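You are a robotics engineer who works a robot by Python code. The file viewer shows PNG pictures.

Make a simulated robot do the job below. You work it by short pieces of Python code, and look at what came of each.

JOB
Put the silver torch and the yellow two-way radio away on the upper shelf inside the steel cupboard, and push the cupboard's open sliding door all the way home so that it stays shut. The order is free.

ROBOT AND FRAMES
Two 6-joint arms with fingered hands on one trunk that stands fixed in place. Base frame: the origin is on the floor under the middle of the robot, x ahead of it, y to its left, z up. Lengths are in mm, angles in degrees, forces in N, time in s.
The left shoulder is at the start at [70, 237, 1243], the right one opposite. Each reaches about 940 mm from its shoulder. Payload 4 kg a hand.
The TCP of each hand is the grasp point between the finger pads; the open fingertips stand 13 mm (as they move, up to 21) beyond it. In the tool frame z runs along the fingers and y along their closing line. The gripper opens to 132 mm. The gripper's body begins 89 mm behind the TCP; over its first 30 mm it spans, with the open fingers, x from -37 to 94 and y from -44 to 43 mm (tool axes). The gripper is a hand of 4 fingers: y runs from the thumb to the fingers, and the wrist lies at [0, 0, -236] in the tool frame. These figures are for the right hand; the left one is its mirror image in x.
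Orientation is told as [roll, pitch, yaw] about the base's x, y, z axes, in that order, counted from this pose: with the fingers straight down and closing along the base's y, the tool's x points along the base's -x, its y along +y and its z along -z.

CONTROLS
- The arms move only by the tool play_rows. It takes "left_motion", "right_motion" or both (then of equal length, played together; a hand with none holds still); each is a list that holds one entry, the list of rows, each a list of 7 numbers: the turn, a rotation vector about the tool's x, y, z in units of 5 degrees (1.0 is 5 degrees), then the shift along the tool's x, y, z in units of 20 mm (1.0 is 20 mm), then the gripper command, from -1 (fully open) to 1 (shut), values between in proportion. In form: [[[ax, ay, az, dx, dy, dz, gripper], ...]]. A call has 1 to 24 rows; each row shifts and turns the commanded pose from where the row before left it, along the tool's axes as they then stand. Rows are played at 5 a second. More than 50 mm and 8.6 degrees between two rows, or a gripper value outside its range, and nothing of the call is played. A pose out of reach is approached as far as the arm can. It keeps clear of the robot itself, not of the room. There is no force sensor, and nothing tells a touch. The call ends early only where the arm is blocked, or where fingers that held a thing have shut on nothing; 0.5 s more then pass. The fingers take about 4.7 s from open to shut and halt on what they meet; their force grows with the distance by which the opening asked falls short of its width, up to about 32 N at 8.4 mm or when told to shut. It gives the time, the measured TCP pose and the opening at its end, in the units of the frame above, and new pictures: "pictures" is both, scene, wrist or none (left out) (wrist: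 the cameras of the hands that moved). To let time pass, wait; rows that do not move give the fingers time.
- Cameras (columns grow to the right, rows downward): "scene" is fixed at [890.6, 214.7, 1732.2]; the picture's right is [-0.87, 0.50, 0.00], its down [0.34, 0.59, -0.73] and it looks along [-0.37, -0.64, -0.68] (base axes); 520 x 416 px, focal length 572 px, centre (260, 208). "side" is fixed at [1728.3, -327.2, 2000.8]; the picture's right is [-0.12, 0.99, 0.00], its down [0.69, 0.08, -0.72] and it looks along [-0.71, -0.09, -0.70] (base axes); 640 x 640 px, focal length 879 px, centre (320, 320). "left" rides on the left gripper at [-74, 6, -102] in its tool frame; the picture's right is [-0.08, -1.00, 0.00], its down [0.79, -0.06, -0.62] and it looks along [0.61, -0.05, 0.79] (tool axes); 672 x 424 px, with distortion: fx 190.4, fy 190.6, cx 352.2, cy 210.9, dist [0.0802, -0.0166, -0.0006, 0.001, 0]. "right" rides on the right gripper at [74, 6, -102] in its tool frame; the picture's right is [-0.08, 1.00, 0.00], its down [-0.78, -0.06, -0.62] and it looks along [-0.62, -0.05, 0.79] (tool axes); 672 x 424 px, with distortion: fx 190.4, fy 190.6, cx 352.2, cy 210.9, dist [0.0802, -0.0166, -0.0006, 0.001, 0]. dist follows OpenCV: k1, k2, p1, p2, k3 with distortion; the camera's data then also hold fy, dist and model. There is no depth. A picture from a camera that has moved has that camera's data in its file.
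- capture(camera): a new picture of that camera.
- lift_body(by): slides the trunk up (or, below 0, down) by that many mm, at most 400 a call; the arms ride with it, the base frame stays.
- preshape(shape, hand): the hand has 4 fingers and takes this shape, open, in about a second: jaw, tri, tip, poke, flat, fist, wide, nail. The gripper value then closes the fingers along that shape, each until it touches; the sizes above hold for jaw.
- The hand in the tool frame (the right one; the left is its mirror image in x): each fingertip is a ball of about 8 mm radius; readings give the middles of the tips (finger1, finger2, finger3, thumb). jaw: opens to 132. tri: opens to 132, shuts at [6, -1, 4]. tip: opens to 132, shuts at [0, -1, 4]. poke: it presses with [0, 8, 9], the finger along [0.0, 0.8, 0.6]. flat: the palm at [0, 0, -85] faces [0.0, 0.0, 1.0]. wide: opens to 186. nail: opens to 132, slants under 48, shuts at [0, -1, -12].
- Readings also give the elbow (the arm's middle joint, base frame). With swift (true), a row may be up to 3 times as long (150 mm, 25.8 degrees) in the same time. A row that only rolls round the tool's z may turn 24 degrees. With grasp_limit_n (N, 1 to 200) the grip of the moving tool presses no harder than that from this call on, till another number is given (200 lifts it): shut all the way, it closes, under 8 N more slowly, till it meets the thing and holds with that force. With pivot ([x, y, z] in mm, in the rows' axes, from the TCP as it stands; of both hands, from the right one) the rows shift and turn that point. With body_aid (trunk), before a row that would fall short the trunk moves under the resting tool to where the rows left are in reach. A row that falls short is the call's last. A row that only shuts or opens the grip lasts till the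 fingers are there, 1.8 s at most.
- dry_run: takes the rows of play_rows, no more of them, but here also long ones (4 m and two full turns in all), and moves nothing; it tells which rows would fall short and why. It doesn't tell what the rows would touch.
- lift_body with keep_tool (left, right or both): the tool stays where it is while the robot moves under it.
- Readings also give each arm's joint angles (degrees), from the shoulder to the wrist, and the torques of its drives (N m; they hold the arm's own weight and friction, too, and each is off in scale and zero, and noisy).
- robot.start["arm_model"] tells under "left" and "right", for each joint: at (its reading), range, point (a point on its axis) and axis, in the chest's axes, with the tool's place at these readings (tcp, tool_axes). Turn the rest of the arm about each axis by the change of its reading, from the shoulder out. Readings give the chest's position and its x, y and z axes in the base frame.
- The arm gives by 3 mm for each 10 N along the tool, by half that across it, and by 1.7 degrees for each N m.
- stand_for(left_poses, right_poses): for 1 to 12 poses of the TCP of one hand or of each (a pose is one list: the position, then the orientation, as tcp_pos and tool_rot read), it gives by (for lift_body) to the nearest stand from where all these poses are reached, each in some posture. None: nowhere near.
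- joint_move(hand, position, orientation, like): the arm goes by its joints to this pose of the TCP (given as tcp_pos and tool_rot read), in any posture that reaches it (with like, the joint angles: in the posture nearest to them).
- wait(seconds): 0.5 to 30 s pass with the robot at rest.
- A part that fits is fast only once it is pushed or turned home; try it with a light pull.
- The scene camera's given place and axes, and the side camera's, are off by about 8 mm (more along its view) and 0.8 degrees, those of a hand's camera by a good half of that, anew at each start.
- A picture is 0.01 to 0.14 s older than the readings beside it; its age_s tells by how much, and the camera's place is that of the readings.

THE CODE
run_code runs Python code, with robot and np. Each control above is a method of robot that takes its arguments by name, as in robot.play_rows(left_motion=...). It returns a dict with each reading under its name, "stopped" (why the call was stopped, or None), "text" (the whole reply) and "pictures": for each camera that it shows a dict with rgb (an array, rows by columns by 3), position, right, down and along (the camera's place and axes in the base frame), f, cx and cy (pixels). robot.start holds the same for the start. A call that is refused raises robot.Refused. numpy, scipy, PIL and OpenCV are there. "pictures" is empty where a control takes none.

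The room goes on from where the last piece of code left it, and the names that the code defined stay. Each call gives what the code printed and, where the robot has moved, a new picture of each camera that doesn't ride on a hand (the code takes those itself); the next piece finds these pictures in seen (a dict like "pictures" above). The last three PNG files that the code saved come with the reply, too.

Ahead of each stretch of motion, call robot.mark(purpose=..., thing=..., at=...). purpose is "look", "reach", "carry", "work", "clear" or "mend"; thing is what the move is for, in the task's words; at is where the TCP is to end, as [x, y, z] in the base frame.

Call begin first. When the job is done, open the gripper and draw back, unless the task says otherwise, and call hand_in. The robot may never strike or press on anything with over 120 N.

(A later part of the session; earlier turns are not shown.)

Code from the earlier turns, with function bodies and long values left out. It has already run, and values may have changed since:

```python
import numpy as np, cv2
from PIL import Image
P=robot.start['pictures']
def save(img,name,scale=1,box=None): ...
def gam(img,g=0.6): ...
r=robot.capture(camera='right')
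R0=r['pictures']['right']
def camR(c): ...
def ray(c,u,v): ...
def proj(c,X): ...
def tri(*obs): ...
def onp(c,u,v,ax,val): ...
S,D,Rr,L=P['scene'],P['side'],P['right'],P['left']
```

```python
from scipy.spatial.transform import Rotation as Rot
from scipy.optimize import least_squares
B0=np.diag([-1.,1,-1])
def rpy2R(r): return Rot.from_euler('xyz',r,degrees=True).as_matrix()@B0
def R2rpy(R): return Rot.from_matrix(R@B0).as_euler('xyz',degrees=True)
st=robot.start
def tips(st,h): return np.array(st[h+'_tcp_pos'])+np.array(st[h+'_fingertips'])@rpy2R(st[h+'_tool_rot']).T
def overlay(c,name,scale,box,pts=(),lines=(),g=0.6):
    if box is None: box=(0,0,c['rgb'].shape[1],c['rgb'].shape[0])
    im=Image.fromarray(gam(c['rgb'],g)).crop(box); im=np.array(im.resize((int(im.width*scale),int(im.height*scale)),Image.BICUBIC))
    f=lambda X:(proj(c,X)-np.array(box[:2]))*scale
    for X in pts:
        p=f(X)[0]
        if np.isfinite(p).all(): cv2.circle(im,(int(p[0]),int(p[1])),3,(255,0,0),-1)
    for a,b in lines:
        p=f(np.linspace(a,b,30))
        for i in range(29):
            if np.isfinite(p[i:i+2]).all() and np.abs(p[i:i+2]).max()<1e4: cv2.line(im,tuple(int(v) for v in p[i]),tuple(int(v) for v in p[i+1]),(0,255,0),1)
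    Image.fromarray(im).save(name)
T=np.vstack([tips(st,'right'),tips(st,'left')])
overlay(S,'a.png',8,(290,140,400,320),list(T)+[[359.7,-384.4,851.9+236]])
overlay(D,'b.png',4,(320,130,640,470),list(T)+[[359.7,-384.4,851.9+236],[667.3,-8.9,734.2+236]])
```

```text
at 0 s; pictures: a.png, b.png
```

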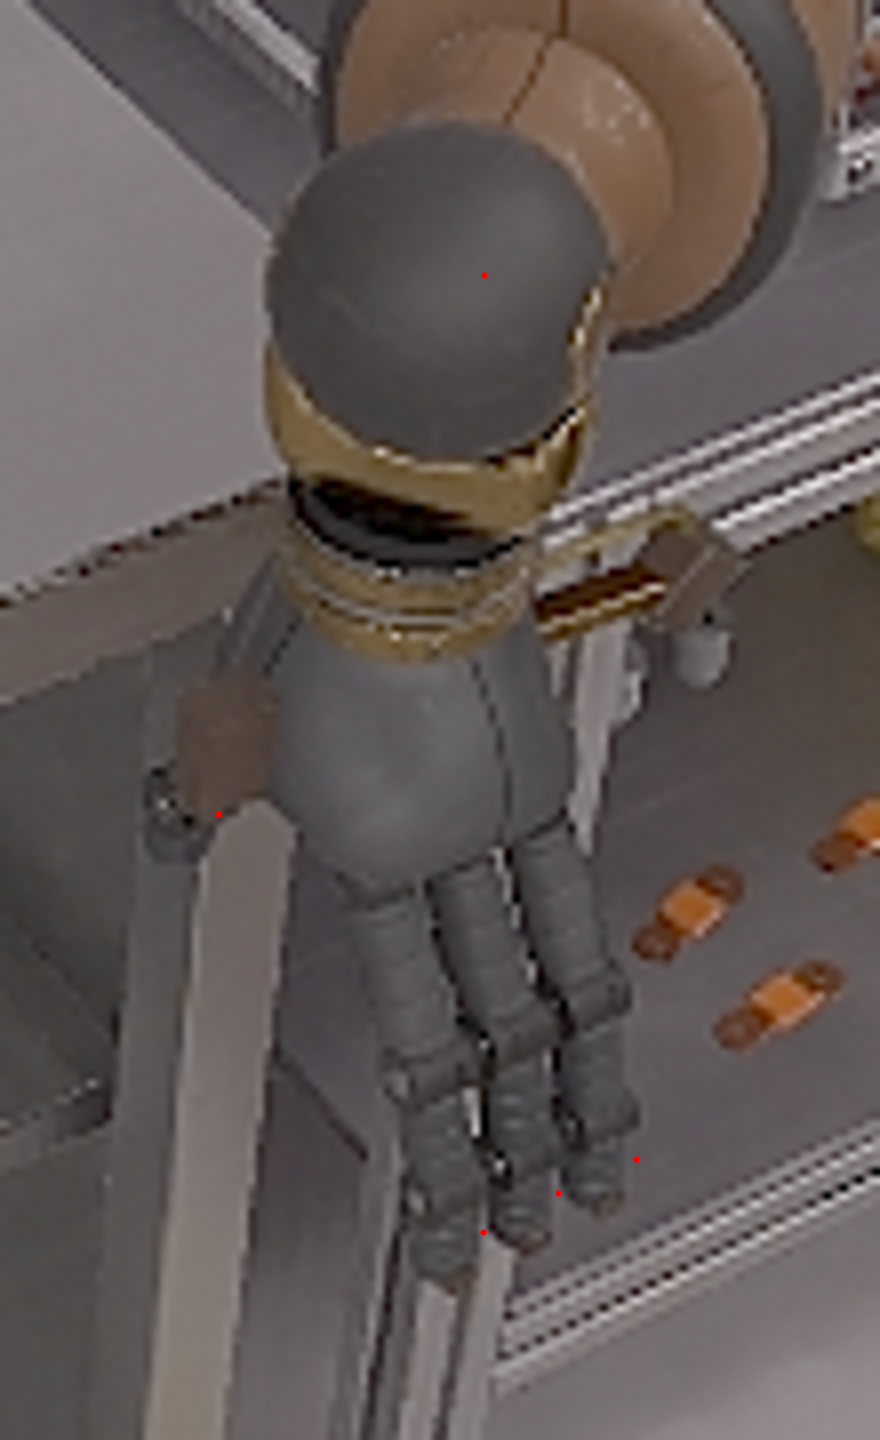

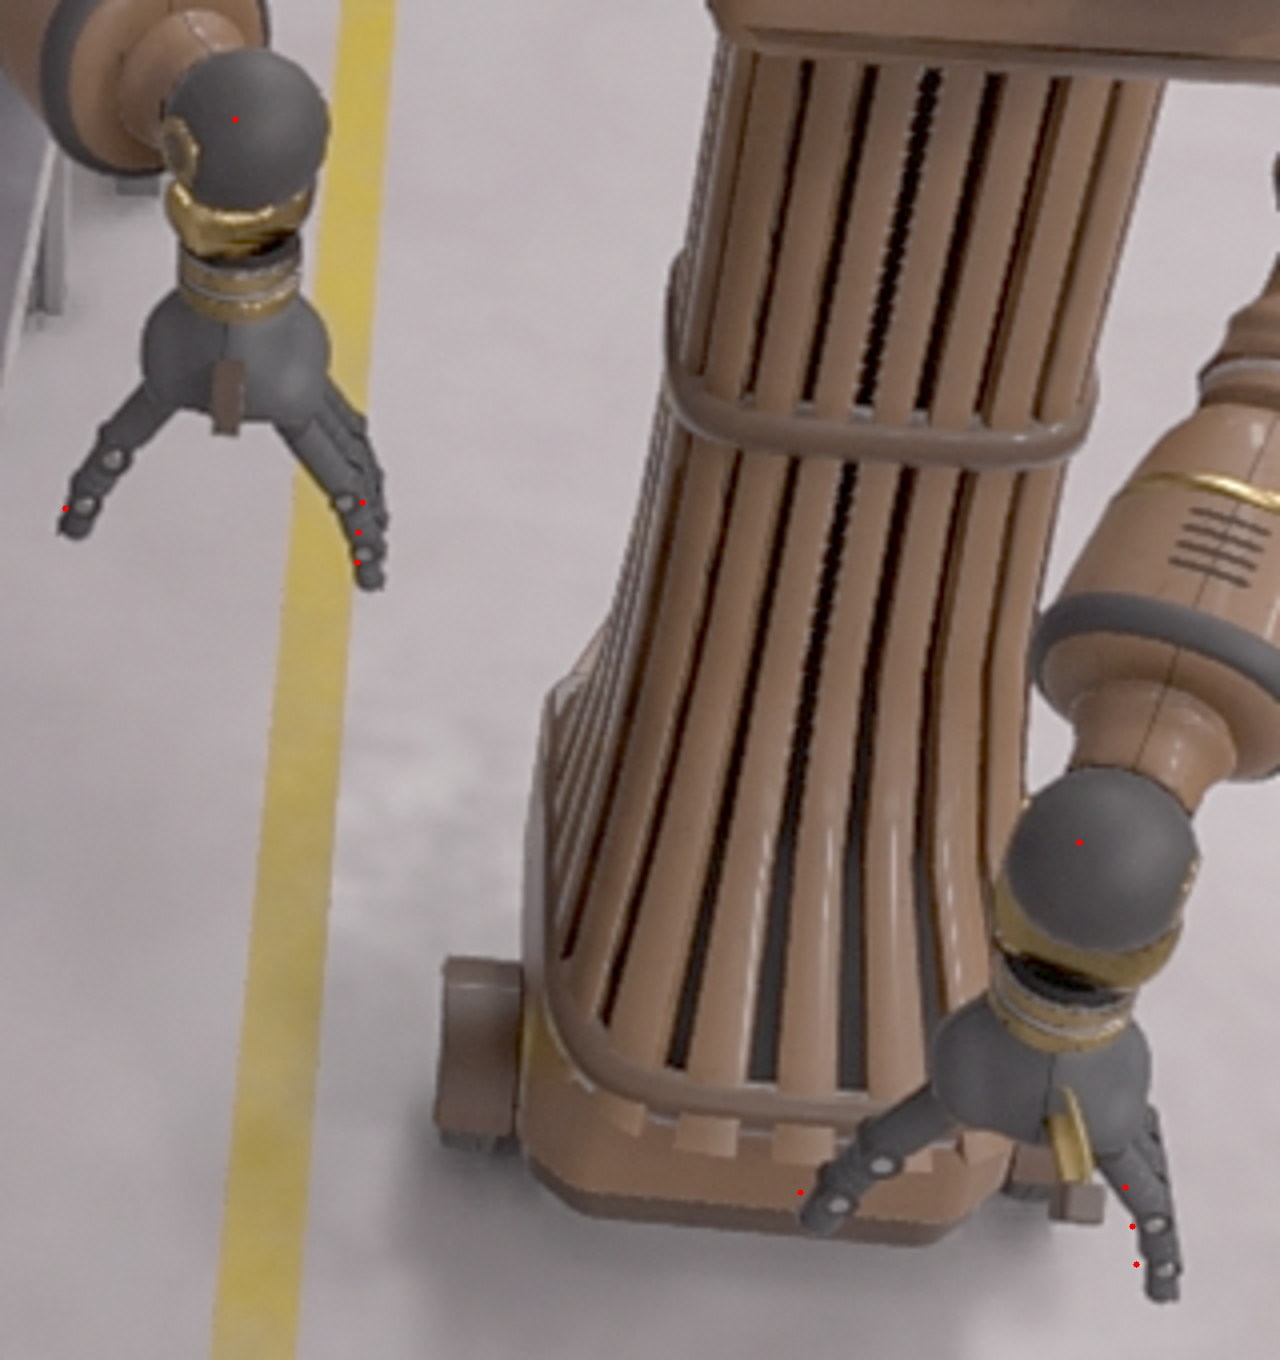

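```python
cams0={'S':S,'D':D,'R':Rr,'L':L}
def adj(c,p):
    c=dict(c); R=Rot.from_rotvec(np.radians(p[3:6])).as_matrix()@camR(c)
    c['position']=np.array(c['position'])+p[:3]; c['right'],c['down'],c['along']=R.T; return c
cr=lambda s,o:(lambda u,v:(o[0]+u/s,o[1]+v/s))
s8=cr(8,(290,140)); d4=cr(4,(320,130)); h2=cr(2,(0,0)); s3=cr(3,(0,0)); s6=cr(6,(90,200)); r4=cr(4,(0,0)); l5=cr(5,(430,100)); s10=cr(10,(70,60)); d7=cr(7,(80,170))
TR=tips(st,'right');TL=tips(st,'left')
known=[('S',s8(438,293),[359.9,-384.4,1088]),('S',s8(592,1182),TR[0]),('S',s8(516,1218),TR[1]),('S',s8(442,1258),TR[2]),('S',s8(176,835),TR[3]),
('D',d4(246,130),[359.9,-384.4,1088]),('D',d4(77,524),TR[3]),('D',d4(369,577),TR[2]),('D',d4(1101,861),[667.4,-9.2,970.2]),('D',d4(820,1215),TL[3]),('D',d4(1161,1286),TL[0]),
('R',h2(950,335),TR[0]),('R',h2(927,396),TR[1]),('R',h2(909,444),TR[2]),('R',h2(508,424),TR[3]),('R',h2(1218,553),TL[2]),('R',h2(1198,567),TL[1]),('R',h2(1183,579),TL[0]),
('L',h2(458,318),TL[0]),('L',h2(482,383),TL[1]),('L',h2(501,435),TL[2]),('L',h2(910,415),TL[3])]
pts={'ant':[('S',s10(1020,180)),('D',d7(206,108))],'knob':[('S',s10(1178,385)),('D',d7(320,228))],'btn':[('S',s10(505,1325)),('D',d7(631,1108))],
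'k1':[('S',s10(1102,686)),('D',d7(354,500))],'k2':[('S',s10(1181,682)),('D',d7(396,462))],'k3':[('S',s10(1108,736)),('D',d7(362,542))],'k4':[('S',s10(1185,731)),('D',d7(403,504))],
'lid':[('S',s3(70,610)),('D',h2(294,763))],'hb':[('S',s6(250,958)),('R',r4(1213,1038))],'ht':[('S',s6(203,772)),('R',r4(1175,1188))],
'drill':[('S',s6(752,468)),('R',r4(862,708))],'bc':[('S',s6(1337,962)),('D',h2(612,852)),('R',r4(1179,181))]}
pn=list(pts)
names=['yaw','Ht','Yf','Hb','Hs','Ys','Xp','Yp','X0','Yb','Hl','Yl','Xd','Yd','Xd2','Yd2']
m0=[0,900,-520,860,530,-600,300,-545,255,-1100,170,-545,740,-578,830,-555]
def mlines(m):
    q=dict(zip(names,m)); Rz=Rot.from_euler('z',q['yaw'],degrees=True).as_matrix(); c=np.array([500,-550,0])
    W=lambda p:Rz@(np.array(p,float)-c)+c
    return {k:(W(a),W(b)) for k,(a,b) in {
     'topf':([q['X0'],q['Yf'],q['Ht']],[1400,q['Yf'],q['Ht']]),'topb':([q['X0'],q['Yf'],q['Hb']],[1400,q['Yf'],q['Hb']]),
     'tops':([q['X0'],q['Yf'],q['Ht']],[q['X0'],q['Yb'],q['Ht']]),'back':([q['X0'],q['Yb'],q['Ht']],[1400,q['Yb'],q['Ht']]),
     'shelf':([270,q['Ys'],q['Hs']],[900,q['Ys'],q['Hs']]),'post':([q['Xp'],q['Yp'],q['Hl']],[q['Xp'],q['Yp'],q['Hb']]),
     'low':([260,q['Yl'],q['Hl']],[1400,q['Yl'],q['Hl']]),'door':([q['Xd'],q['Yd'],q['Hl']],[q['Xd'],q['Yd'],q['Hb']]),
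     'door2':([q['Xd2'],q['Yd2'],q['Hl']],[q['Xd2'],q['Yd2'],q['Hb']])}.items()}
lobs=[('topf','S',s6(0,575)),('topf','S',s6(700,292)),('topf','S',s6(1380,14)),('topf','D',h2(635,403)),('topf','D',h2(453,1278)),('topf','R',r4(0,845)),('topf','R',r4(885,1443)),
('topb','S',s6(283,548)),('topb','S',s6(1110,208)),('topb','R',r4(110,315)),('topb','R',r4(870,1135)),
('tops','S',s3(668,227)),('tops','S',s3(970,503)),('tops','D',h2(87,365)),('tops','D',h2(634,401)),('back','S',s3(668,227)),('back','S',s10(260,505)),('back','D',h2(87,365)),('back','D',h2(14,472)),
('shelf','S',s6(352,880)),('shelf','S',s6(1200,487)),('shelf','R',r4(868,263)),('shelf','R',r4(1160,950)),('shelf','L',l5(760,912)),('shelf','L',l5(1160,642)),
('post','S',s6(1350,290)),('post','S',s6(1285,975)),('post','R',r4(100,297)),('post','R',r4(1185,240)),('post','L',l5(435,825)),('post','L',l5(1050,1590)),
('low','S',s6(700,1292)),('low','S',s6(1330,963)),('low','R',r4(1181,190)),('low','R',r4(1300,790)),('low','D',h2(540,1278)),('low','D',h2(607,885)),('low','L',l5(585,5)),('low','L',l5(245,535)),
('door','S',s6(283,560)),('door','S',s6(440,1290)),('door','L',h2(1145,166)),('door','L',h2(1340,192)),('door','R',r4(1275,775)),('door','R',r4(1160,1210)),
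('door2','S',s6(37,660)),('door2','S',s6(232,1290)),('door2','L',h2(1190,69)),('door2','L',h2(1340,67)),('door2','R',r4(1298,820)),('door2','R',r4(1198,1345))]
def unpack(x):
    C={k:adj(cams0[k],x[6*i:6*i+6]) for i,k in enumerate('SDRL')}
    return C,x[24:24+len(names)],x[24+len(names):].reshape(-1,3)
def res(x):
    C,m,X=unpack(x); r=[]
    for i,k in enumerate('SDRL'):
        s=1 if k in 'SD' else .55
        r+=list(x[6*i:6*i+3]/(6*s))+list(x[6*i+3:6*i+6]/(.55*s))
    for k,uv,p in known: r+=list((proj(C[k],p)[0]-uv)/(.7 if k in'SD' else 2))
    for j,n in enumerate(pn):
        for k,uv in pts[n]: r+=list((proj(C[k],X[j])[0]-uv)/.6)
    ML=mlines(m)
    for n,k,uv in lobs:
        o,d=ray(C[k],*uv);a,b=ML[n];nn=np.cross(a-o,b-o);nn/=np.linalg.norm(nn); r.append(nn@d*C[k]['f']/.6)
    return np.array(r)
x0=np.r_[np.zeros(24),m0,np.concatenate([tri(*[(cams0[k],*uv) for k,uv in pts[n]])[0] for n in pn])]
sol=least_squares(res,x0,loss='soft_l1',x_scale='jac')
C,m,X=unpack(sol.x)
sd=np.sqrt(np.diag(np.linalg.inv(sol.jac.T@sol.jac)))
np.set_printoptions(suppress=True,precision=2,linewidth=160)
print(sol.x[:24].reshape(4,6)); print({n:(round(v,1),round(s,1)) for n,v,s in zip(names,m.tolist(),sd[24:].tolist())}); print(dict(zip(pn,X.round(1).tolist()))); print(res(sol.x))
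ML=list(mlines(m).values())
overlay(C['S'],'a.png',3,None,X,ML);overlay(C['R'],'b.png',2,None,X,ML);overlay(C['L'],'c.png',2,None,X,ML)
```

```text
[[ -3.45   2.26  -3.5   -0.26   0.37  -0.3 ]
 [ -6.98   1.17 -12.59  -0.32   0.42   0.08]
 [ -8.73  -2.12   5.07  -0.06   0.23   0.05]
 [  2.89  -1.33   6.84   0.31  -0.14   0.46]]
{'yaw': (0.1, 0.1), 'Ht': (896.6, 1.4), 'Yf': (-519.4, 1.2), 'Hb': (855.1, 1.7), 'Hs': (547.7, 5.7), 'Ys': (-605.3, 3.8), 'Xp': (275.3, 1.4), 'Yp': (-553.6, 3.1), 'X0': (226.8, 2.3), 'Yb': (-1118.1, 3.8), 'Hl': (202.5, 6.7), 'Yl': (-548.7, 2.2), 'Xd': (723.3, 1.7), 'Yd': (-565.1, 2.1), 'Xd2': (811.1, 1.9), 'Yd2': (-555.2, 2.6)}
{'ant': [483.1, -858.8, 1086.1], 'knob': [455.7, -846.1, 1030.9], 'btn': [679.3, -718.1, 938.8], 'k1': [484.4, -839.4, 962.6], 'k2': [467.1, -832.7, 962.3], 'k3': [484.2, -839.5, 948.2], 'k4': [467.3, -832.9, 948.2], 'lid': [866.2, -698.1, 1008.9], 'hb': [766.1, -576.8, 568.2], 'ht': [765.5, -575.8, 690.2], 'drill': [475.5, -721.0, 543.1], 'bc': [241.8, -554.1, 175.2]}
[-0.57  0.38 -0.58 -0.47  0.67 -0.54 -1.16  0.19 -2.1  -0.58  0.77  0.15 -2.65 -0.64  1.54 -0.21  0.77  0.18  0.88 -0.4   2.07  1.03 -0.46  1.53  0.03  0.21
  0.46 -0.19 -0.02 -0.38 -0.16 -0.64  0.01  0.26  0.04  0.93 -0.33  0.63  0.58  0.78 -0.03 -0.82  0.16 -0.27 -0.11  0.13  0.48 -0.45 -0.33  0.29  0.15  0.69
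 -0.38  0.02 -0.49 -0.38  0.39 -0.25  0.02 -0.36  0.8   0.38 -0.67 -0.21 -0.61 -0.2   0.66  0.59  0.04 -0.17  0.04  0.13 -0.12  0.57 -0.12 -0.42 -0.12  0.62
 -0.18 -0.44 -0.02  0.08 -0.02 -0.06  0.05 -0.2   0.05  0.15 -0.03  0.14 -0.04 -0.11  0.02 -0.09  0.02  0.07  0.03 -0.13  0.05  0.1  -0.03 -0.06  0.07 -0.04
 -0.05 -0.11  0.11 -0.06  0.03  0.07 -0.05  0.03 -0.51  3.17 -0.24 -0.97 -0.12 -0.12  0.09 -0.31  0.08 -0.06 -0.   -0.08  0.24  0.89 -0.36 -0.02 -0.14 -1.84
  0.63 -0.35  0.58 -1.11  0.41 -1.69  3.47 -0.38  0.59  0.47 -0.95 -0.26  0.2  -0.54  0.25 -0.03  0.13  0.06  0.4  -0.1  -1.01 -0.53  0.8   0.15  0.09  0.06
  0.95  0.3  -0.97  0.3   0.19 -0.03 -0.04 -0.18  0.24 -0.69  0.58  1.1  -0.53]
at 0 s; pictures: a.png, b.png, c.png
```

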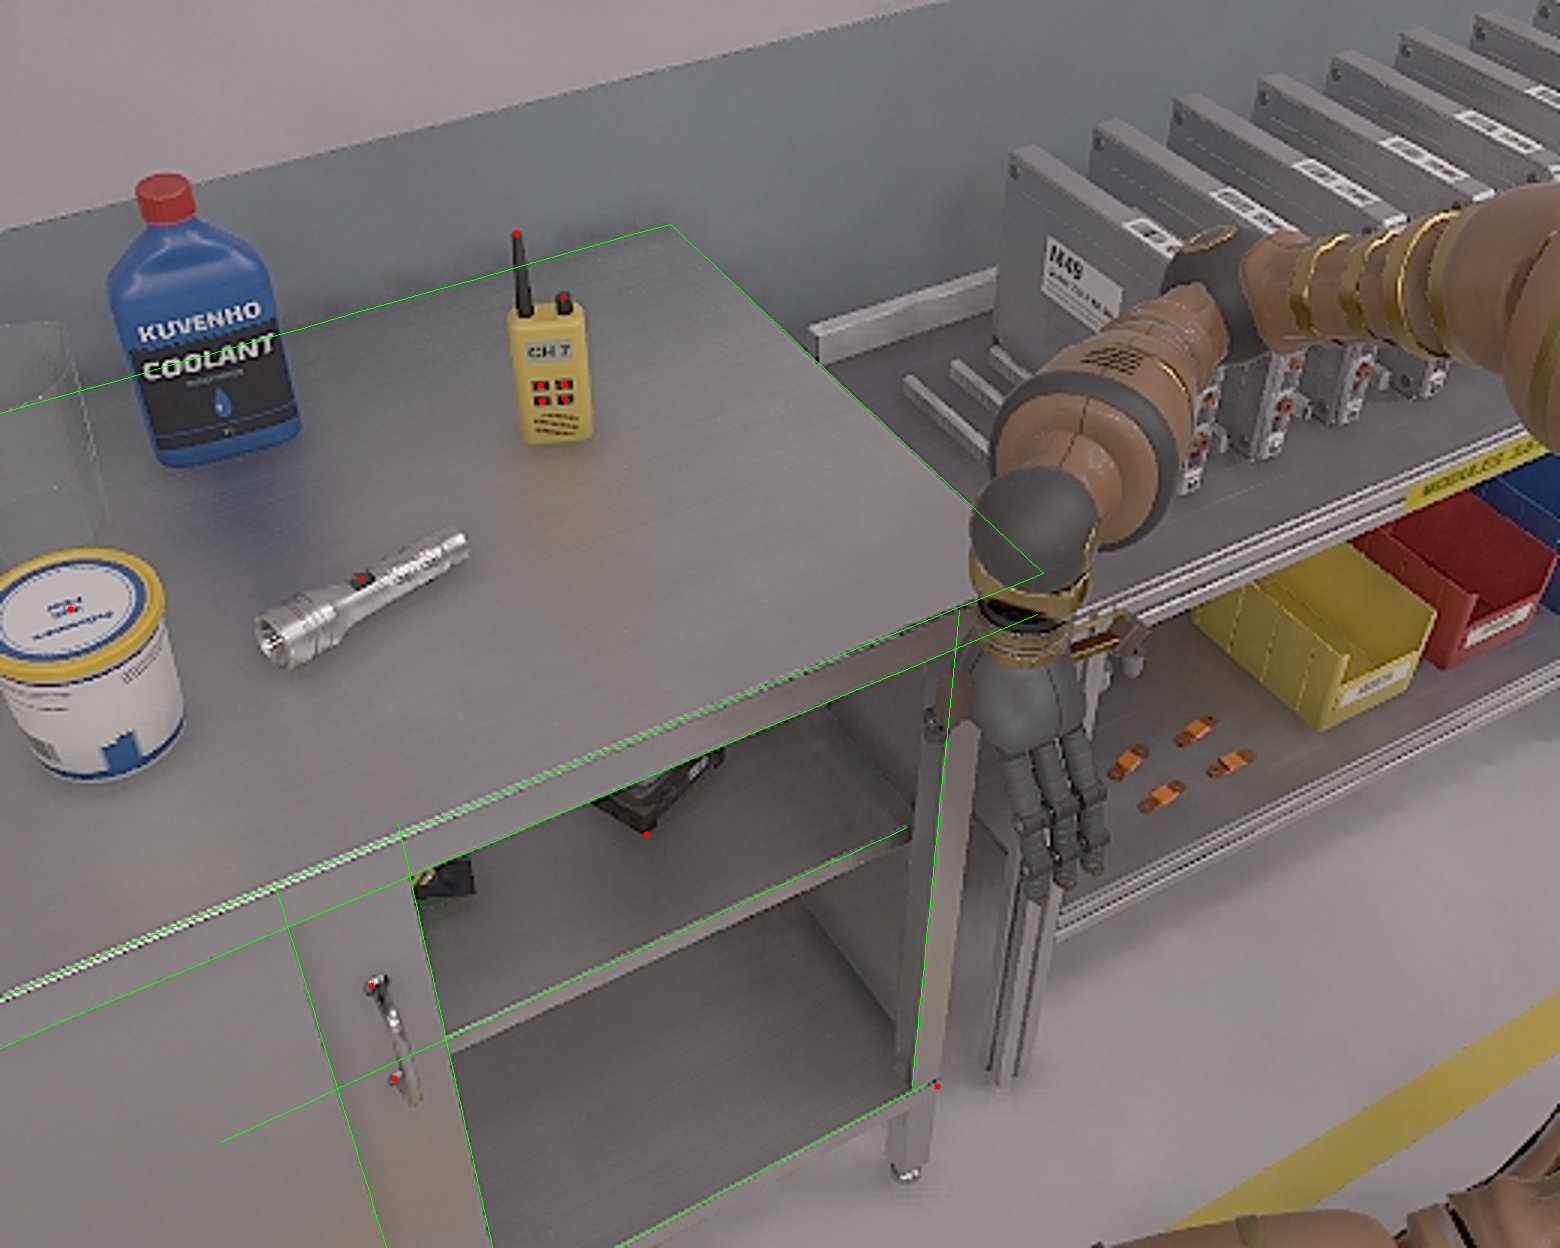

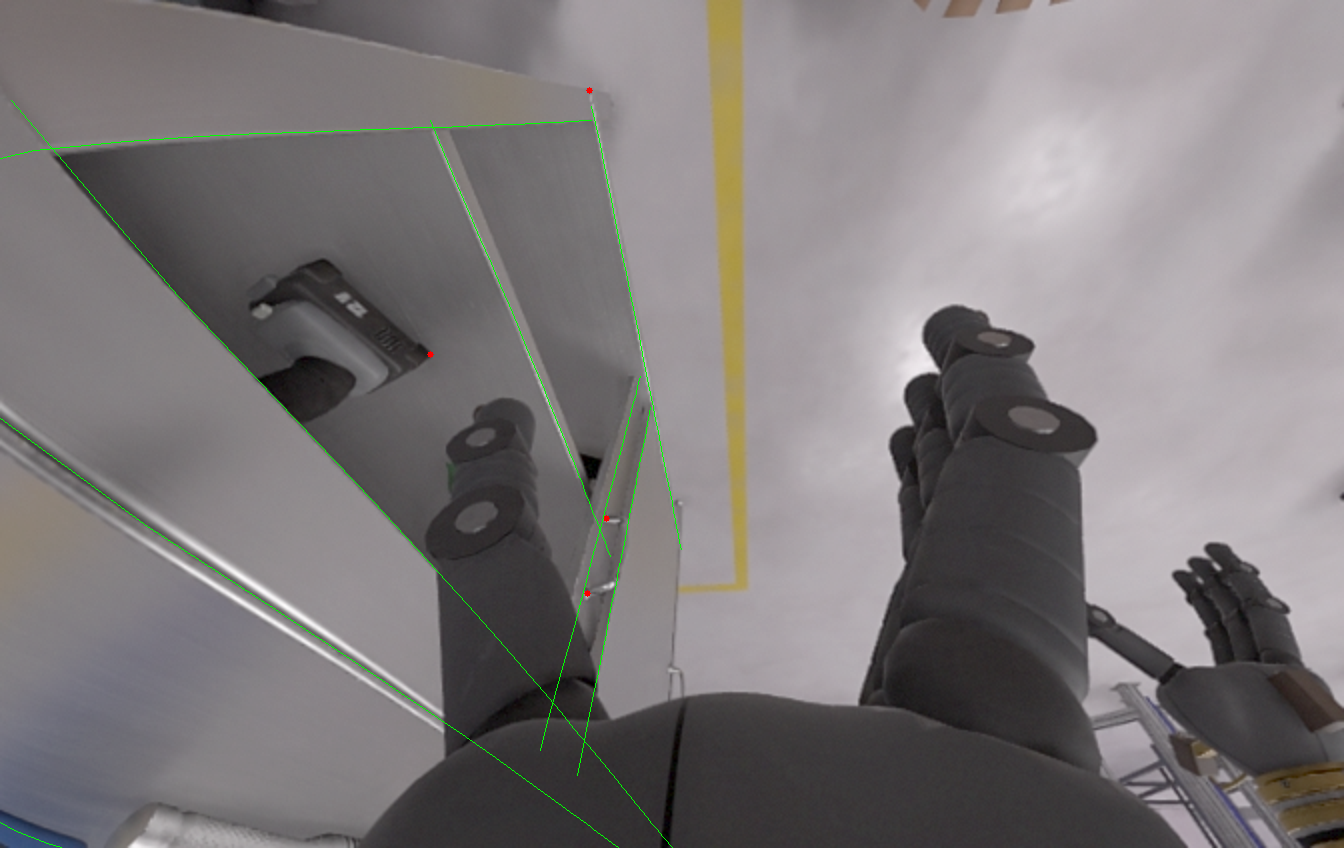

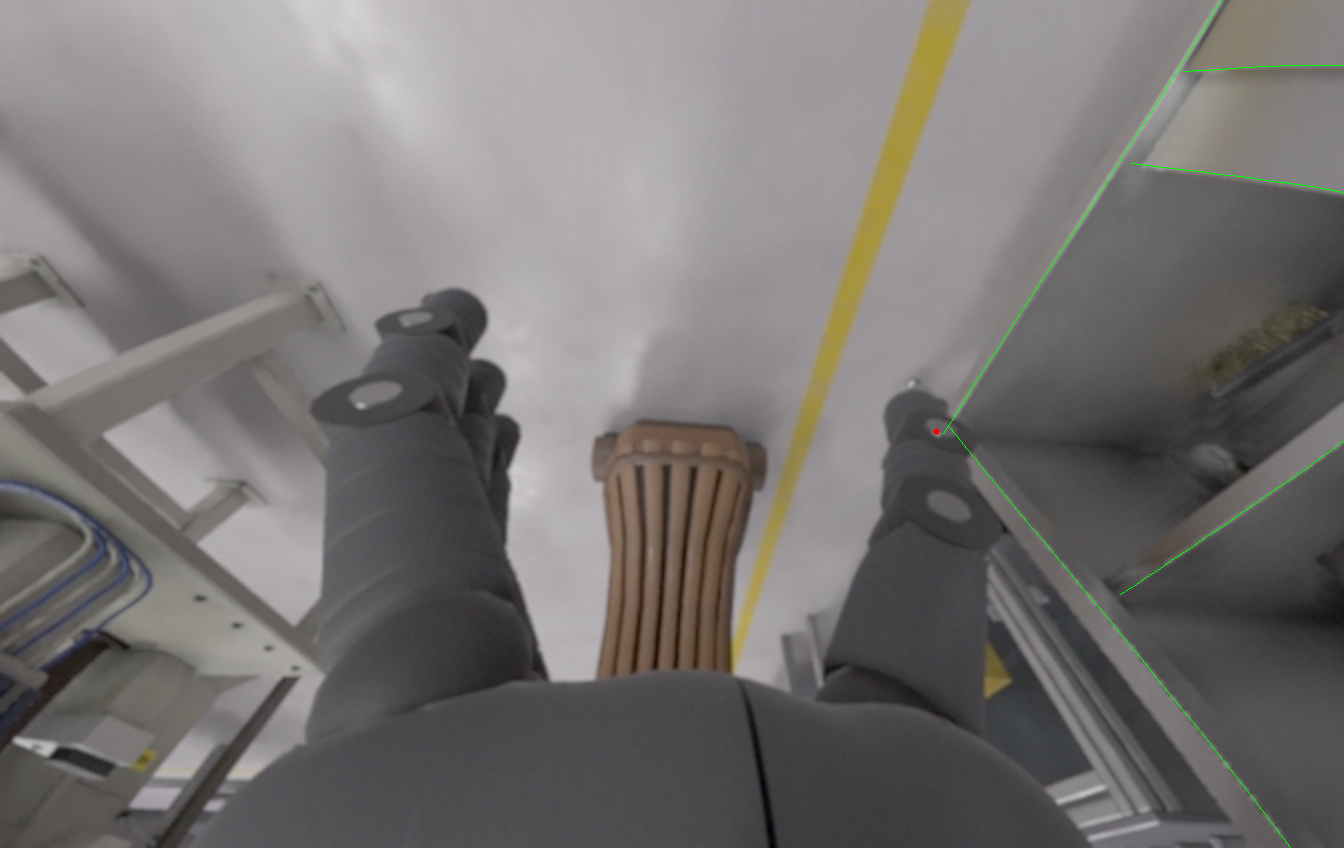

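```python
Sc,Dc,Rc,Lc=[C[k] for k in 'SDRL']
pS,pD,pR,pL=sol.x[:24].reshape(4,6)
Hs=545
for n,uv in [('drill a',s6(752,468)),('drill b',s6(905,330)),('drill c',s6(640,403)),('green a',s6(411,586)),('green b',s6(300,612)),('green c',s6(402,515)),('wall',s6(1115,215)),('wall',s6(1280,425))]:
    print(n,onp(Sc,*uv,2,Hs))
for n,uv in [('drill a',r4(862,708)),('drill b',r4(655,517)),('drill top',r4(500,612)),('green',r4(902,950))]:
    print(n,onp(Rc,*uv,2,Hs),onp(Rc,*uv,2,Hs+40))
print('drill L',onp(Lc,*l5(1143,897),2,Hs))
print('drill b',tri((Rc,*r4(655,517)),(Lc,*l5(1143,897))), tri((Sc,*s6(752,468)),(Rc,*r4(862,708)),))
Ht=897.5
print('torch head',onp(Sc,*s10(205,1545),2,Ht+23),'tail',onp(Sc,*s10(838,1205),2,Ht+15),onp(Dc,*d7(598,935),2,Ht+15))
print('neck',tri((Sc,*s10(385,1452)),(Dc,*d7(626,1258))))
print('tail R',tri((Sc,*s10(838,1205)),(Dc,*d7(598,935)),(Rc,*r4(255,1668))))
for c,a,b,p in [(Dc,d7(548,1020),d7(665,1020),[640,-735,915]),(Dc,d7(542,1270),d7(712,1270),[720,-710,920]),(Sc,s10(1010,650),s10(1265,650),[470,-850,960])]:
    print('width',(b[0]-a[0])/c['f']*((np.array(p)-c['position'])@c['along']))
print('radio base',onp(Sc,*s10(1050,885),2,Ht),onp(Sc,*s10(1278,865),2,Ht),onp(Dc,*d7(335,697),2,Ht),onp(Dc,*d7(455,595),2,Ht),onp(Dc,*d7(258,668),2,Ht))
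print('handle bar',tri((Sc,*s6(285,1000)),(Rc,*r4(1243,1040))),tri((Sc,*s6(245,835)),(Rc,*r4(1226,1168))))
print('handle D',onp(Dc,*h2(551,975),0,766),onp(Dc,*h2(548,950),0,766),onp(Dc,*h2(525,1001),0,766),onp(Dc,*h2(538,932),0,766))
print('bottle',onp(Sc,*s3(165,466),2,Ht),onp(Sc,*s3(300,437),2,Ht))
print('module top',tri((Sc,*s3(1010,152)),(Dc,*h2(281,181))))
overlay(Dc,'a.png',10,(240,440,320,530))
overlay(Lc,'b.png',8,(540,220,672,360),g=.45)
```

```text
drill a [ 476.1 -719.6  545. ]
drill b [ 375.4 -759.3  545. ]
drill c [ 502.9 -780.3  545. ]
green a [ 635.5 -734.1  545. ]
green b [ 682.7 -745.   545. ]
green c [ 623.4 -773.3  545. ]
wall [ 250.3 -774.8  545. ]
wall [ 255.6 -621.5  545. ]
drill a [ 474.5 -719.3  545. ] [ 455.6 -686.6  585. ]
drill b [ 367.7 -762.4  545. ] [ 359.1 -725.6  585. ]
drill top [ 409.5 -872.3  545. ] [ 396.8 -824.8  585. ]
green [ 671.2 -792.8  545. ] [ 633.3 -753.   585. ]
drill L [ 371.5 -766.6  545. ]
drill b (array([ 369.7, -766.5,  543.2]), [2.2, 2.2]) (array([ 475.5, -721. ,  543.1]), [0.1, 0.1])
torch head [ 751.9 -705.6  920.5] tail [ 593.2 -752.3  912.5] [ 592.  -751.8  912.5]
neck (array([ 710.6, -714.3,  919.4]), [1.2, 1.2])
tail R (array([ 594.7, -749.9,  915.4]), [0.9, 0.8, 0.6])
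width 29.54858850448165
width 41.18879187265777
width 60.40667009219645
radio base [ 496.1 -858.1  897.5] [ 444.5 -837.8  897.5] [ 490.5 -853.3  897.5] [ 443.9 -832.2  897.5] [ 481.  -877.8  897.5]
handle bar (array([ 761.9, -549.6,  574.5]), [1.2, 1.2]) (array([ 761.1, -544.7,  682.5]), [2.6, 2.6])
handle D [ 766.  -533.6  627.9] [ 766.  -534.8  666.5] [ 766.  -560.6  581.5] [ 766.  -543.   692.4]
bottle [ 756.2 -976.6  897.5] [ 650.2 -960.6  897.5]
module top (array([ -61.5, -970.3,  964.9]), [0.7, 0.7])
at 0 s; pictures: a.png, b.png
```

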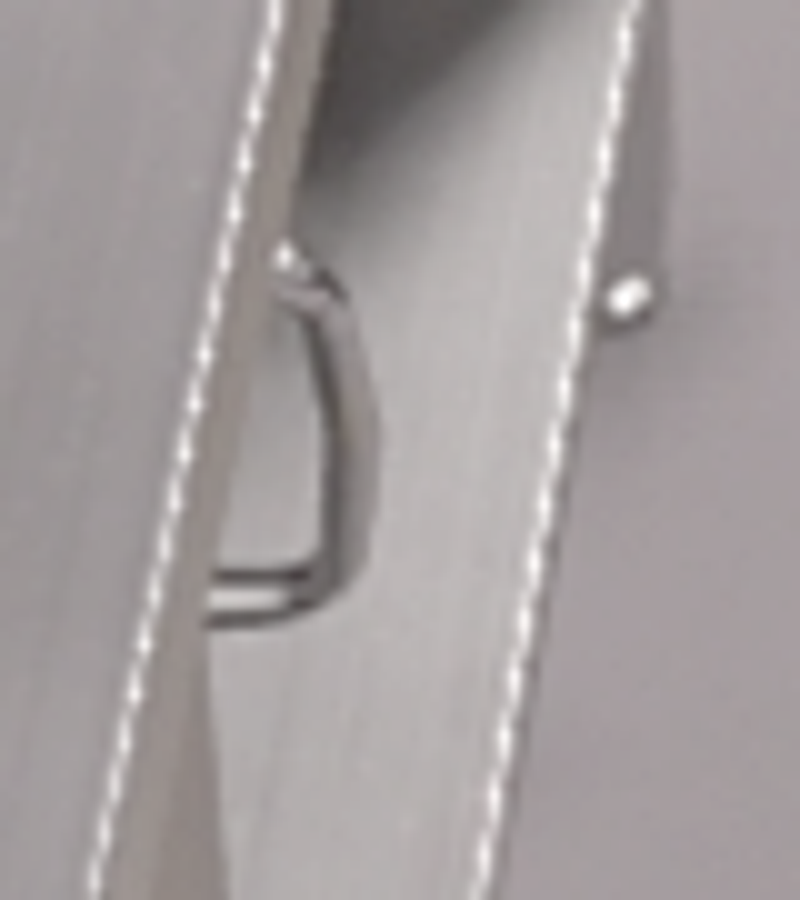

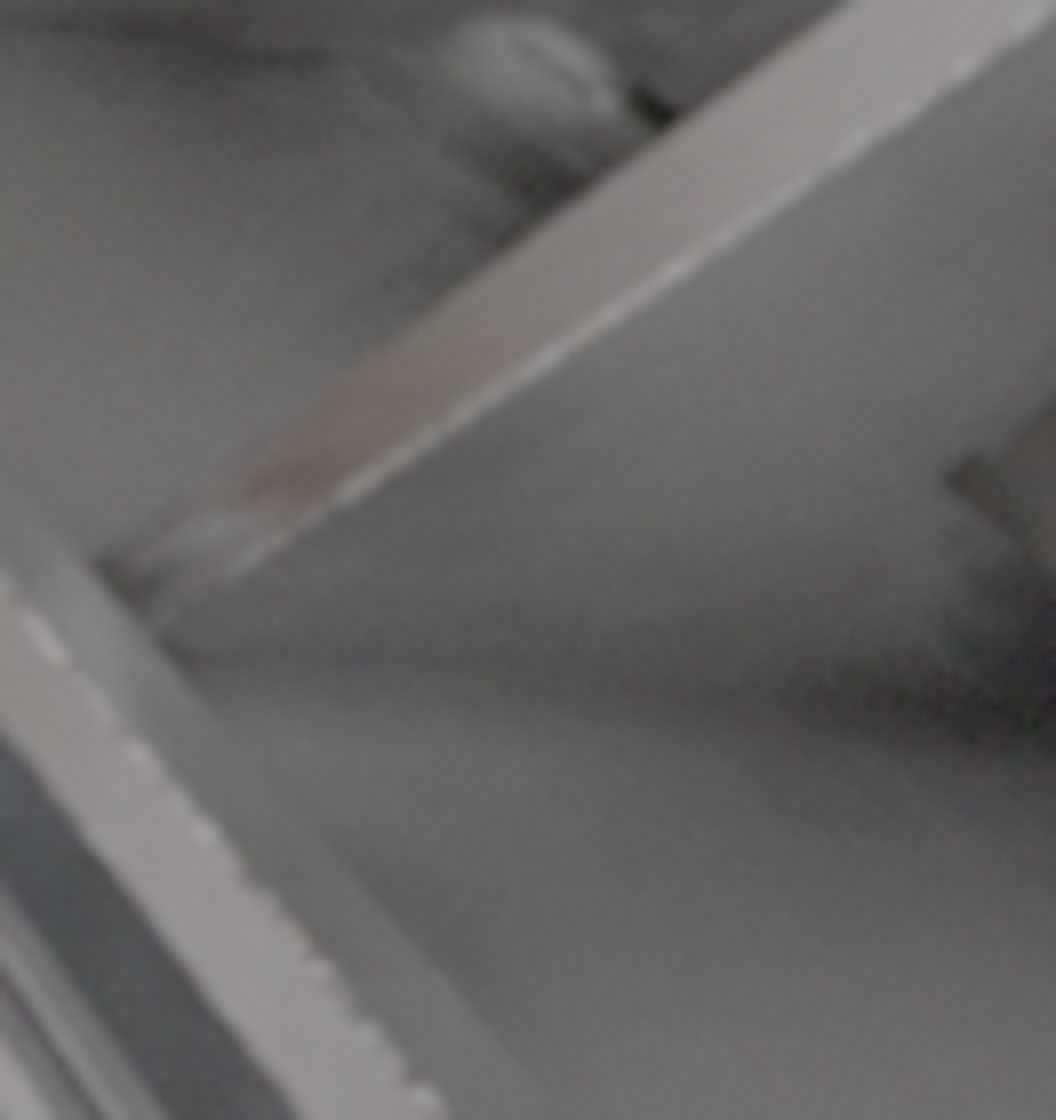

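```python
AM=robot.start['arm_model']['right']
idx=[0,1,3,4,5,6]
lo=np.array(AM['range'])[idx,0];hi=np.array(AM['range'])[idx,1]
q_at=np.array(AM['at'])[idx]; PT=np.array(AM['point']); AX=np.array(AM['axis'])
def fk(q,H):
    R=np.eye(3);t=np.zeros(3);out={}
    for j,i in enumerate(idx):
        out[i]=R@PT[i]+t
        a=AX[i]/np.linalg.norm(AX[i]); Rj=Rot.from_rotvec(a*np.radians(q[j]-q_at[j])).as_matrix()
        t=R@(PT[i]-Rj@PT[i])+t; R=R@Rj
    o=np.array([0,-0.5,H])
    return R@np.array(AM['tcp'])+t+o,R@np.array(AM['tool_axes']).T,{k:v+o for k,v in out.items()}
def ik(p,R,H,q0):
    def f(q):
        pp,RR,_=fk(q,H); return np.r_[pp-p,200*Rot.from_matrix(RR@R.T).as_rotvec()]
    s=least_squares(f,np.clip(q0,lo+.01,hi-.01),bounds=(lo,hi)); return s.x,np.linalg.norm(s.fun)
def ori(az,tilt,roll=0):
    # heading az, tilt from straight down towards the heading, camera side up; roll leans the wrist to the heading's left
    a=np.array([np.cos(np.radians(az)),np.sin(np.radians(az)),0]);n=np.array([-a[1],a[0],0]);u=np.array([0,0,1.])
    u=np.cos(np.radians(roll))*u+np.sin(np.radians(roll))*n
    t=np.radians(tilt); x=np.cos(t)*a+np.sin(t)*u; z=np.sin(t)*a-np.cos(t)*u
    return np.array([x,np.cross(z,x),z]).T
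def allik(p,R,H):
    out=[];rng=np.random.default_rng(0)
    for i in range(25):
        q,e=ik(np.array(p,float),R,H,rng.uniform(lo,hi))
        if e<1 and not any(np.abs(q-o).max()<2 for o in out): out.append(q)
    return out
for n,p,R,H in [('radio',[469,-852,960],ori(-113,72),1243),('rout',[360,-450,990],ori(-95,72),1243),('rplace',[345,-680,608],ori(-95,72),890),
  ('torch',[672,-726,922],ori(16,35,15),1243),('torch',[672,-726,922],ori(16,35,15),1200),('tout',[590,-440,960],ori(-20,35,15),1200),('tplace',[590,-670,570],ori(-20,35,15),850),
  ('h0',[766,-540,630],ori(-70,90),850),('h1',[318,-540,630],ori(-70,90),850),('h1',[318,-540,630],ori(-90,90),850)]:
    print(n,H)
    for q in allik(p,R,H):
        J=fk(q,H)[2]; print('   ',q.round(0),'elbow',J[3].round(0),'wrist',J[5].round(0))
print('trolley foot',onp(Sc,*s3(1003,1088),2,0),onp(Sc,*s3(1025,1078),2,0))
print('trolley rail',tri((Sc,*s3(812,328)),(Dc,*h2(213,365))), tri((Sc,*s3(908,378)),(Dc,*h2(310,357))))
print(onp(Sc,*s3(1100,607),1,-560),onp(Sc,*s3(1520,428),1,-560),onp(Dc,*h2(600,395),2,740),onp(Dc,*h2(676,32),2,740))
```

```text
radio 1243
    [ 38.  41.  46. 139.  86.  -3.] elbow [ 261. -473. 1050.] wrist [ 557. -645. 1033.]
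rout 1243
    [ -2.  -4. 129.  99. 102. -35.] elbow [  87. -214.  885.] wrist [ 380. -226. 1063.]
    [  -2.   -4.  129.  -81. -102.  145.] elbow [  87. -214.  885.] wrist [ 379. -226. 1063.]
rplace 890
    [ -49.  111.  116. -143.  101.   64.] elbow [ 189. -571.  952.] wrist [ 365. -456.  681.]
    [ -22.   69.  116.   -3. -114. -159.] elbow [  51. -571.  758.] wrist [ 364. -456.  681.]
    [ -49.  111.  116.   37. -101. -116.] elbow [ 189. -571.  952.] wrist [ 365. -456.  681.]
torch 1243
    [ 44.  49.  42.  53. -64.  31.] elbow [ 255. -508. 1096.] wrist [ 528. -715. 1109.]
    [  44.   49.   42. -127.   64. -149.] elbow [ 255. -508. 1096.] wrist [ 528. -715. 1109.]
torch 1200
    [ 46.  51.  46.  52. -69.  34.] elbow [ 253. -514. 1064.] wrist [ 528. -715. 1109.]
    [  46.   51.   46. -128.   69. -146.] elbow [ 254. -514. 1064.] wrist [ 528. -715. 1109.]
tout 1200
    [  24.   27.  115.    4. -109.  103.] elbow [ 227. -400.  921.] wrist [ 480. -347. 1147.]
tplace 850
    [  15.   60.   90. -144.   75.  -75.] elbow [ 145. -548.  686.] wrist [ 480. -577.  757.]
    [ -40.  120.   90. -112.   30.  -33.] elbow [ 209. -548.  966.] wrist [ 480. -577.  757.]
    [ 15.  60.  90.  36. -75. 105.] elbow [ 145. -548.  686.] wrist [ 480. -577.  757.]
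    [-40. 120.  90.  68. -30. 147.] elbow [ 209. -548.  966.] wrist [ 480. -577.  757.]
h0 850
    [45.  8. 51. 98. 65. -7.] elbow [ 344. -286.  623.] wrist [ 685. -318.  630.]
h1 850
    [-37.  48. 142. 125. 106.  -3.] elbow [ -52. -502.  640.] wrist [ 237. -318.  630.]
h1 850
    [-18.  26. 133. 110. 107. -22.] elbow [   2. -396.  535.] wrist [ 318. -304.  630.]
    [ -18.   26.  133.  -70. -108.  158.] elbow [   2. -396.  535.] wrist [ 318. -304.  630.]
trolley foot [ 104.7 -601.7    0. ] [  74.8 -599.7    0. ]
trolley rail (array([  123.7, -1017.1,   817.2]), [13.0, 13.0]) (array([  75.1, -917.5,  801.7]), [14.1, 14.1])
[ 124.1 -560.   785.8] [-368.6 -560.   789. ] [   3.5 -591.5  740. ] [-995.6 -607.1  740. ]
at 0 s; pictures: none, as the robot has not moved
```

```python
from scipy.interpolate import PchipInterpolator
from scipy.spatial.transform import Slerp
BOX={'top':([227,-1120,855],[1430,-519,898]),'post':([235,-592,0],[277,-549,857]),'side':([235,-1100,170],[252,-590,857]),'shelf':([250,-1100,522],[1400,-605,545]),
'door':([722,-595,190],[1300,-572,857]),'door2':([810,-572,190],[1400,-550,857]),'trolley':([-1100,-1050,0],[130,-580,780]),'mods':([-1000,-980,740],[-30,-640,970]),
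'tub':([805,-760,897],[927,-637,1012]),'drill':([340,-850,545],[505,-718,780]),'green':([620,-850,545],[760,-732,620]),'torch':([588,-768,897],[760,-682,943])}
def handpts(w):
    s=[(0,12,-112,36),(0,-12,-112,36),(0,0,-160,32),(0,0,-200,38),(0,0,-236,40),(82,6,-112,19),(55,0,-135,14),(-42,0,-120,14)]
    for x,sg in[(23,1),(0,1),(-23,1),(0,-1)]:
        for t in np.linspace(0,1,5): s.append((x,sg*(35+(w/2+8-35)*t),-85+95*t,11-3*t))
    return np.array(s,float)
def clear(q,H,w,skip=()):
    p,R,J=fk(q,H); h=handpts(w)
    parts={'hand':np.c_[p+h[:,:3]@R.T,h[:,3]]}
    t=np.linspace(0,1,12)[:,None]
    parts['upper']=np.c_[J[1]+(J[3]-J[1])*t,65-18*t]
    parts['fore']=np.c_[J[3]+(J[5]-J[3])*t,np.interp(t,[0,.15,.65,.75,.88,1],[48,42,59,56,36,40])]
    out=[]
    for pn_,s in parts.items():
        for b,(l,u) in BOX.items():
            if b in skip: continue
            d=np.linalg.norm(np.maximum(0,np.maximum(np.array(l)-s[:,:3],s[:,:3]-np.array(u))),axis=1)-s[:,3]
            out.append((round(float(d.min())),pn_,b))
    return sorted(out)
def path(start,wps,vmax=38,wmax=7.0,n=None):
    W=[start]+wps
    Pp=np.array([w[0] for w in W],float);Rs=Rot.from_matrix(np.array([w[1] for w in W]));G=np.array([w[2] for w in W],float)
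    ang=np.degrees((Rs[:-1].inv()*Rs[1:]).magnitude())
    d=np.maximum(np.maximum(np.linalg.norm(np.diff(Pp,axis=0),axis=1)/vmax,ang/wmax),1e-3)
    s=np.r_[0,np.cumsum(d)]
    N=n or int(np.ceil(s[-1]+1.2))
    v=np.ones(N)
    if N>=4: v[0]=v[-1]=.5; v[1]=v[-2]=.9
    ss=np.clip(np.cumsum(v)/v.sum()*s[-1],0,s[-1])
    Q=Rs.as_quat()
    for i in range(1,len(Q)):
        if Q[i]@Q[i-1]<0:Q[i]*=-1
    return list(zip(PchipInterpolator(s,Pp)(ss),Rot.from_quat(PchipInterpolator(s,Q)(ss)).as_matrix(),np.interp(ss,s,G)))
def torows(start,ps):
    rows=[];p,R=np.array(start[0],float),start[1]
    for p2,R2,w in ps:
        rows.append([*(np.degrees(Rot.from_matrix(R.T@R2).as_rotvec())/5),*(R.T@(p2-p)/20),float(np.clip(1-2*w/132,-1,1))]);p,R=p2,R2
    return [[float(v) for v in r] for r in rows]
def check(ps,q,H,skip=(),every=1,wmin=0):
    for i,(p,R,w) in enumerate(ps):
        q,e=ik(p,R,H,q)
        if i%every==0 or i==len(ps)-1 or e>1: print(i,p.round(0),q.round(0),'ERR %.0f'%e if e>1 else '',clear(q,H,max(w,wmin),skip)[:3])
    return q
def getq(st): return np.array(st['right_joint angles'])[idx]
cur=(np.array(st['right_tcp_pos']),rpy2R(st['right_tool_rot']),132)
def side(az,pitch): return ori(az+180,-(90-pitch))
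RC=np.array([469.5,-852.5,897.5+70]); Rg=side(-113,25); ah=np.array([np.cos(np.radians(-113)),np.sin(np.radians(-113)),0])
def mid(Ra,Rb,t): return Slerp([0,1],Rot.from_matrix([Ra,Rb]))(t).as_matrix()
pre=RC-ah*105+[0,0,28]
p1=path(cur,[([455,-520,975],mid(cur[1],Rg,.55),115),(pre,Rg,100)])
q=check(p1,getq(st),1243)
p2=path(p1[-1],[(RC,Rg,100)],vmax=25);q=check(p2,q,1243,every=3)
print('carry')
p3=path((RC,Rg,60),[(RC+[0,8,35],Rg,60),([470,-600,1005],side(-95,25),60),([440,-450,960],side(-80,25),60),([400,-435,800],side(-80,25),60),([375,-470,680],side(-85,25),60),([365,-560,648],side(-88,25),60),([360,-672,640],side(-90,25),60)])
q=check(p3,q,1243)
print(robot.dry_run(right_motion=[torows(cur,p1)])['text'])
```

```text
0 [ 365. -387.  861.] [-12.  59. 130.  56. -99. -54.]  [(50, 'hand', 'top'), (111, 'fore', 'mods'), (112, 'upper', 'mods')]
1 [ 375. -394.  877.] [  -9.   58.  131.   53. -104.  -48.]  [(44, 'hand', 'top'), (113, 'hand', 'post'), (115, 'fore', 'mods')]
2 [ 386. -404.  893.] [  -6.   55.  132.   48. -109.  -44.]  [(37, 'hand', 'top'), (116, 'hand', 'post'), (121, 'fore', 'mods')]
3 [ 396. -415.  909.] [  -2.   52.  132.   42. -115.  -42.]  [(32, 'hand', 'top'), (121, 'hand', 'post'), (125, 'fore', 'top')]
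4 [ 406. -428.  924.] [  -1.   54.  132.   40. -115.  -37.] ERR 5 [(31, 'hand', 'top'), (125, 'hand', 'post'), (131, 'fore', 'top')]
5 [ 416. -443.  937.] [  -0.   55.  132.   38. -115.  -32.] ERR 11 [(38, 'hand', 'top'), (130, 'hand', 'post'), (135, 'fore', 'mods')]
6 [ 426. -459.  949.] [   1.   57.  131.   36. -115.  -29.] ERR 16 [(48, 'hand', 'top'), (136, 'hand', 'post'), (137, 'fore', 'mods')]
7 [ 435. -476.  959.] [   1.   57.  130.   33. -115.  -26.] ERR 21 [(57, 'hand', 'top'), (139, 'fore', 'mods'), (140, 'upper', 'mods')]
8 [ 443. -494.  967.] [   2.   58.  128.   29. -115.  -23.] ERR 26 [(58, 'hand', 'top'), (141, 'fore', 'mods'), (142, 'upper', 'mods')]
9 [ 452. -513.  973.] [   3.   56.  126.   24. -115.  -22.] ERR 30 [(45, 'hand', 'top'), (138, 'fore', 'top'), (142, 'upper', 'top')]
10 [ 460. -532.  978.] [   4.   53.  123.   16. -115.  -23.] ERR 33 [(32, 'hand', 'top'), (123, 'fore', 'top'), (127, 'upper', 'top')]
11 [ 468. -555.  981.] [   8.   44.  117.   -2. -115.  -31.] ERR 32 [(27, 'hand', 'top'), (86, 'fore', 'top'), (87, 'upper', 'top')]
12 [ 475. -581.  985.] [  14.   37.  110.  -16. -115.  -35.] ERR 26 [(31, 'hand', 'top'), (68, 'fore', 'top'), (69, 'upper', 'top')]
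13 [ 482. -609.  988.] [  18.   37.  104.  -21. -115.  -33.] ERR 16 [(39, 'hand', 'top'), (65, 'fore', 'top'), (66, 'hand', 'torch')]
14 [ 489. -639.  991.] [  22.   37.   97.  -24. -115.  -30.] ERR 5 [(48, 'hand', 'top'), (49, 'hand', 'torch'), (67, 'fore', 'top')]
15 [ 496. -672.  993.] [  26.   37.   89.  -27. -113.  -25.]  [(32, 'hand', 'torch'), (54, 'hand', 'top'), (73, 'fore', 'top')]
16 [ 502. -706.  995.] [  30.   37.   79.  -32. -109.  -20.]  [(29, 'hand', 'torch'), (59, 'hand', 'top'), (83, 'fore', 'top')]
17 [ 508. -738.  995.] [  35.   36.   69.  -36. -104.  -14.]  [(28, 'hand', 'torch'), (54, 'hand', 'top'), (97, 'fore', 'top')]
18 [ 511. -756.  996.] [  39.   36.   62.  -39. -102.  -11.]  [(30, 'hand', 'torch'), (52, 'hand', 'top'), (108, 'fore', 'top')]
0 [ 506. -766.  993.] [  38.   37.   61.  -38. -101.  -10.]  [(32, 'hand', 'torch'), (49, 'hand', 'top'), (107, 'fore', 'top')]
3 [ 481. -824.  976.] [ 38.  42.  54. -33. -93.  -8.]  [(29, 'hand', 'torch'), (32, 'hand', 'top'), (105, 'fore', 'torch')]
5 [ 470. -852.  968.] [ 39.  44.  49. -32. -89.  -7.]  [(24, 'hand', 'top'), (41, 'hand', 'torch'), (92, 'fore', 'torch')]
carry
0 [ 470. -849.  991.] [ 38.  45.  53. -31. -91.  -9.]  [(44, 'hand', 'torch'), (47, 'hand', 'top'), (115, 'fore', 'torch')]
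1 [ 470. -837. 1003.] [ 37.  45.  57. -30. -95. -11.]  [(50, 'hand', 'torch'), (59, 'hand', 'top'), (116, 'fore', 'top')]
2 [ 470. -812. 1004.] [ 33.  45.  65. -28. -99. -11.]  [(52, 'hand', 'torch'), (60, 'hand', 'top'), (103, 'fore', 'top')]
3 [ 470. -775. 1004.] [  27.   45.   75.  -27. -104.  -12.]  [(60, 'hand', 'top'), (65, 'hand', 'torch'), (89, 'fore', 'top')]
4 [ 470. -732. 1005.] [  23.   43.   85.  -27. -108.  -13.]  [(61, 'hand', 'top'), (78, 'fore', 'top'), (79, 'upper', 'top')]
5 [ 470. -685. 1005.] [  19.   41.   94.  -29. -112.  -15.]  [(61, 'hand', 'top'), (69, 'fore', 'top'), (70, 'upper', 'top')]
6 [ 470. -640. 1005.] [  17.   36.  101.  -33. -114.  -19.]  [(62, 'hand', 'top'), (65, 'fore', 'top'), (66, 'upper', 'top')]
7 [ 470. -600. 1005.] [  15.   31.  107.  -39. -115.  -23.]  [(73, 'fore', 'top'), (74, 'hand', 'top'), (74, 'upper', 'top')]
8 [ 467. -558. 1001.] [  13.   25.  113.  -45. -113.  -28.]  [(70, 'hand', 'top'), (98, 'fore', 'top'), (99, 'upper', 'top')]
9 [ 460. -513.  992.] [  10.   16.  119.  -52. -109.  -33.]  [(62, 'hand', 'top'), (146, 'fore', 'top'), (147, 'upper', 'top')]
10 [ 451. -474.  979.] [   5.    7.  123.  -59. -103.  -36.]  [(67, 'hand', 'top'), (183, 'hand', 'post'), (201, 'fore', 'top')]
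11 [ 442. -452.  963.] [  2.   1. 125. -63. -98. -37.]  [(72, 'hand', 'top'), (175, 'hand', 'post'), (214, 'hand', 'side')]
12 [ 433. -445.  941.] [ -2.  -1. 124. -64. -95. -34.]  [(62, 'hand', 'top'), (161, 'hand', 'post'), (202, 'hand', 'side')]
13 [ 424. -440.  906.] [ -6.  -2. 122. -65. -92. -28.]  [(55, 'hand', 'top'), (143, 'hand', 'post'), (188, 'hand', 'side')]
14 [ 414. -437.  864.] [ -9.  -3. 118. -66. -88. -21.]  [(58, 'hand', 'top'), (132, 'hand', 'post'), (179, 'hand', 'side')]
15 [ 405. -435.  821.] [-12.  -3. 113. -66. -85. -15.]  [(66, 'hand', 'top'), (126, 'hand', 'post'), (174, 'hand', 'side')]
16 [ 396. -436.  783.] [-13.  -2. 108. -66. -82.  -9.]  [(82, 'hand', 'top'), (120, 'hand', 'post'), (168, 'hand', 'side')]
17 [ 388. -443.  742.] [-13.  -1. 101. -66. -81.  -1.]  [(107, 'hand', 'top'), (110, 'hand', 'post'), (158, 'hand', 'side')]
18 [ 380. -456.  704.] [-12.   1.  94. -65. -80.   5.]  [(96, 'hand', 'post'), (134, 'hand', 'top'), (144, 'hand', 'side')]
19 [ 375. -472.  678.] [-11.   3.  88. -63. -80.  10.]  [(81, 'hand', 'post'), (128, 'hand', 'side'), (149, 'hand', 'top')]
20 [ 370. -502.  662.] [-10.   7.  84. -60. -79.  13.]  [(58, 'hand', 'post'), (103, 'hand', 'side'), (132, 'hand', 'shelf')]
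21 [ 366. -543.  651.] [ -9.  12.  80. -55. -78.  16.]  [(44, 'hand', 'post'), (77, 'hand', 'side'), (95, 'hand', 'shelf')]
22 [ 364. -581.  646.] [ -8.  16.  76. -51. -76.  17.]  [(40, 'hand', 'post'), (66, 'hand', 'side'), (72, 'hand', 'shelf')]
23 [ 362. -618.  642.] [ -7.  20.  72. -48. -74.  19.]  [(38, 'hand', 'post'), (63, 'hand', 'side'), (64, 'hand', 'shelf')]
24 [ 360. -653.  640.] [ -6.  23.  68. -45. -72.  20.]  [(35, 'hand', 'post'), (39, 'hand', 'drill'), (57, 'fore', 'top')]
25 [ 360. -672.  640.] [ -5.  25.  66. -43. -70.  21.]  [(19, 'hand', 'drill'), (35, 'hand', 'post'), (42, 'fore', 'top')]
right hand would fall short: row 5, 6, 7, 8, 9, 10, 11, 12 (row 5: joint 5 at its end (1 is at the shoulder); short by 11.0 mm and 4.0 degrees; another posture of the arm reaches the last pose; with body_aid the robot looks for a place from which the rows are in reach)
right fingertips at the last pose, as now bent (base frame): [[580.0, -780.0, 973.0], [577.0, -789.0, 994.0], [573.0, -798.0, 1015.0], [440.0, -730.0, 994.0]]
at 0 s; pictures: scene, side
```

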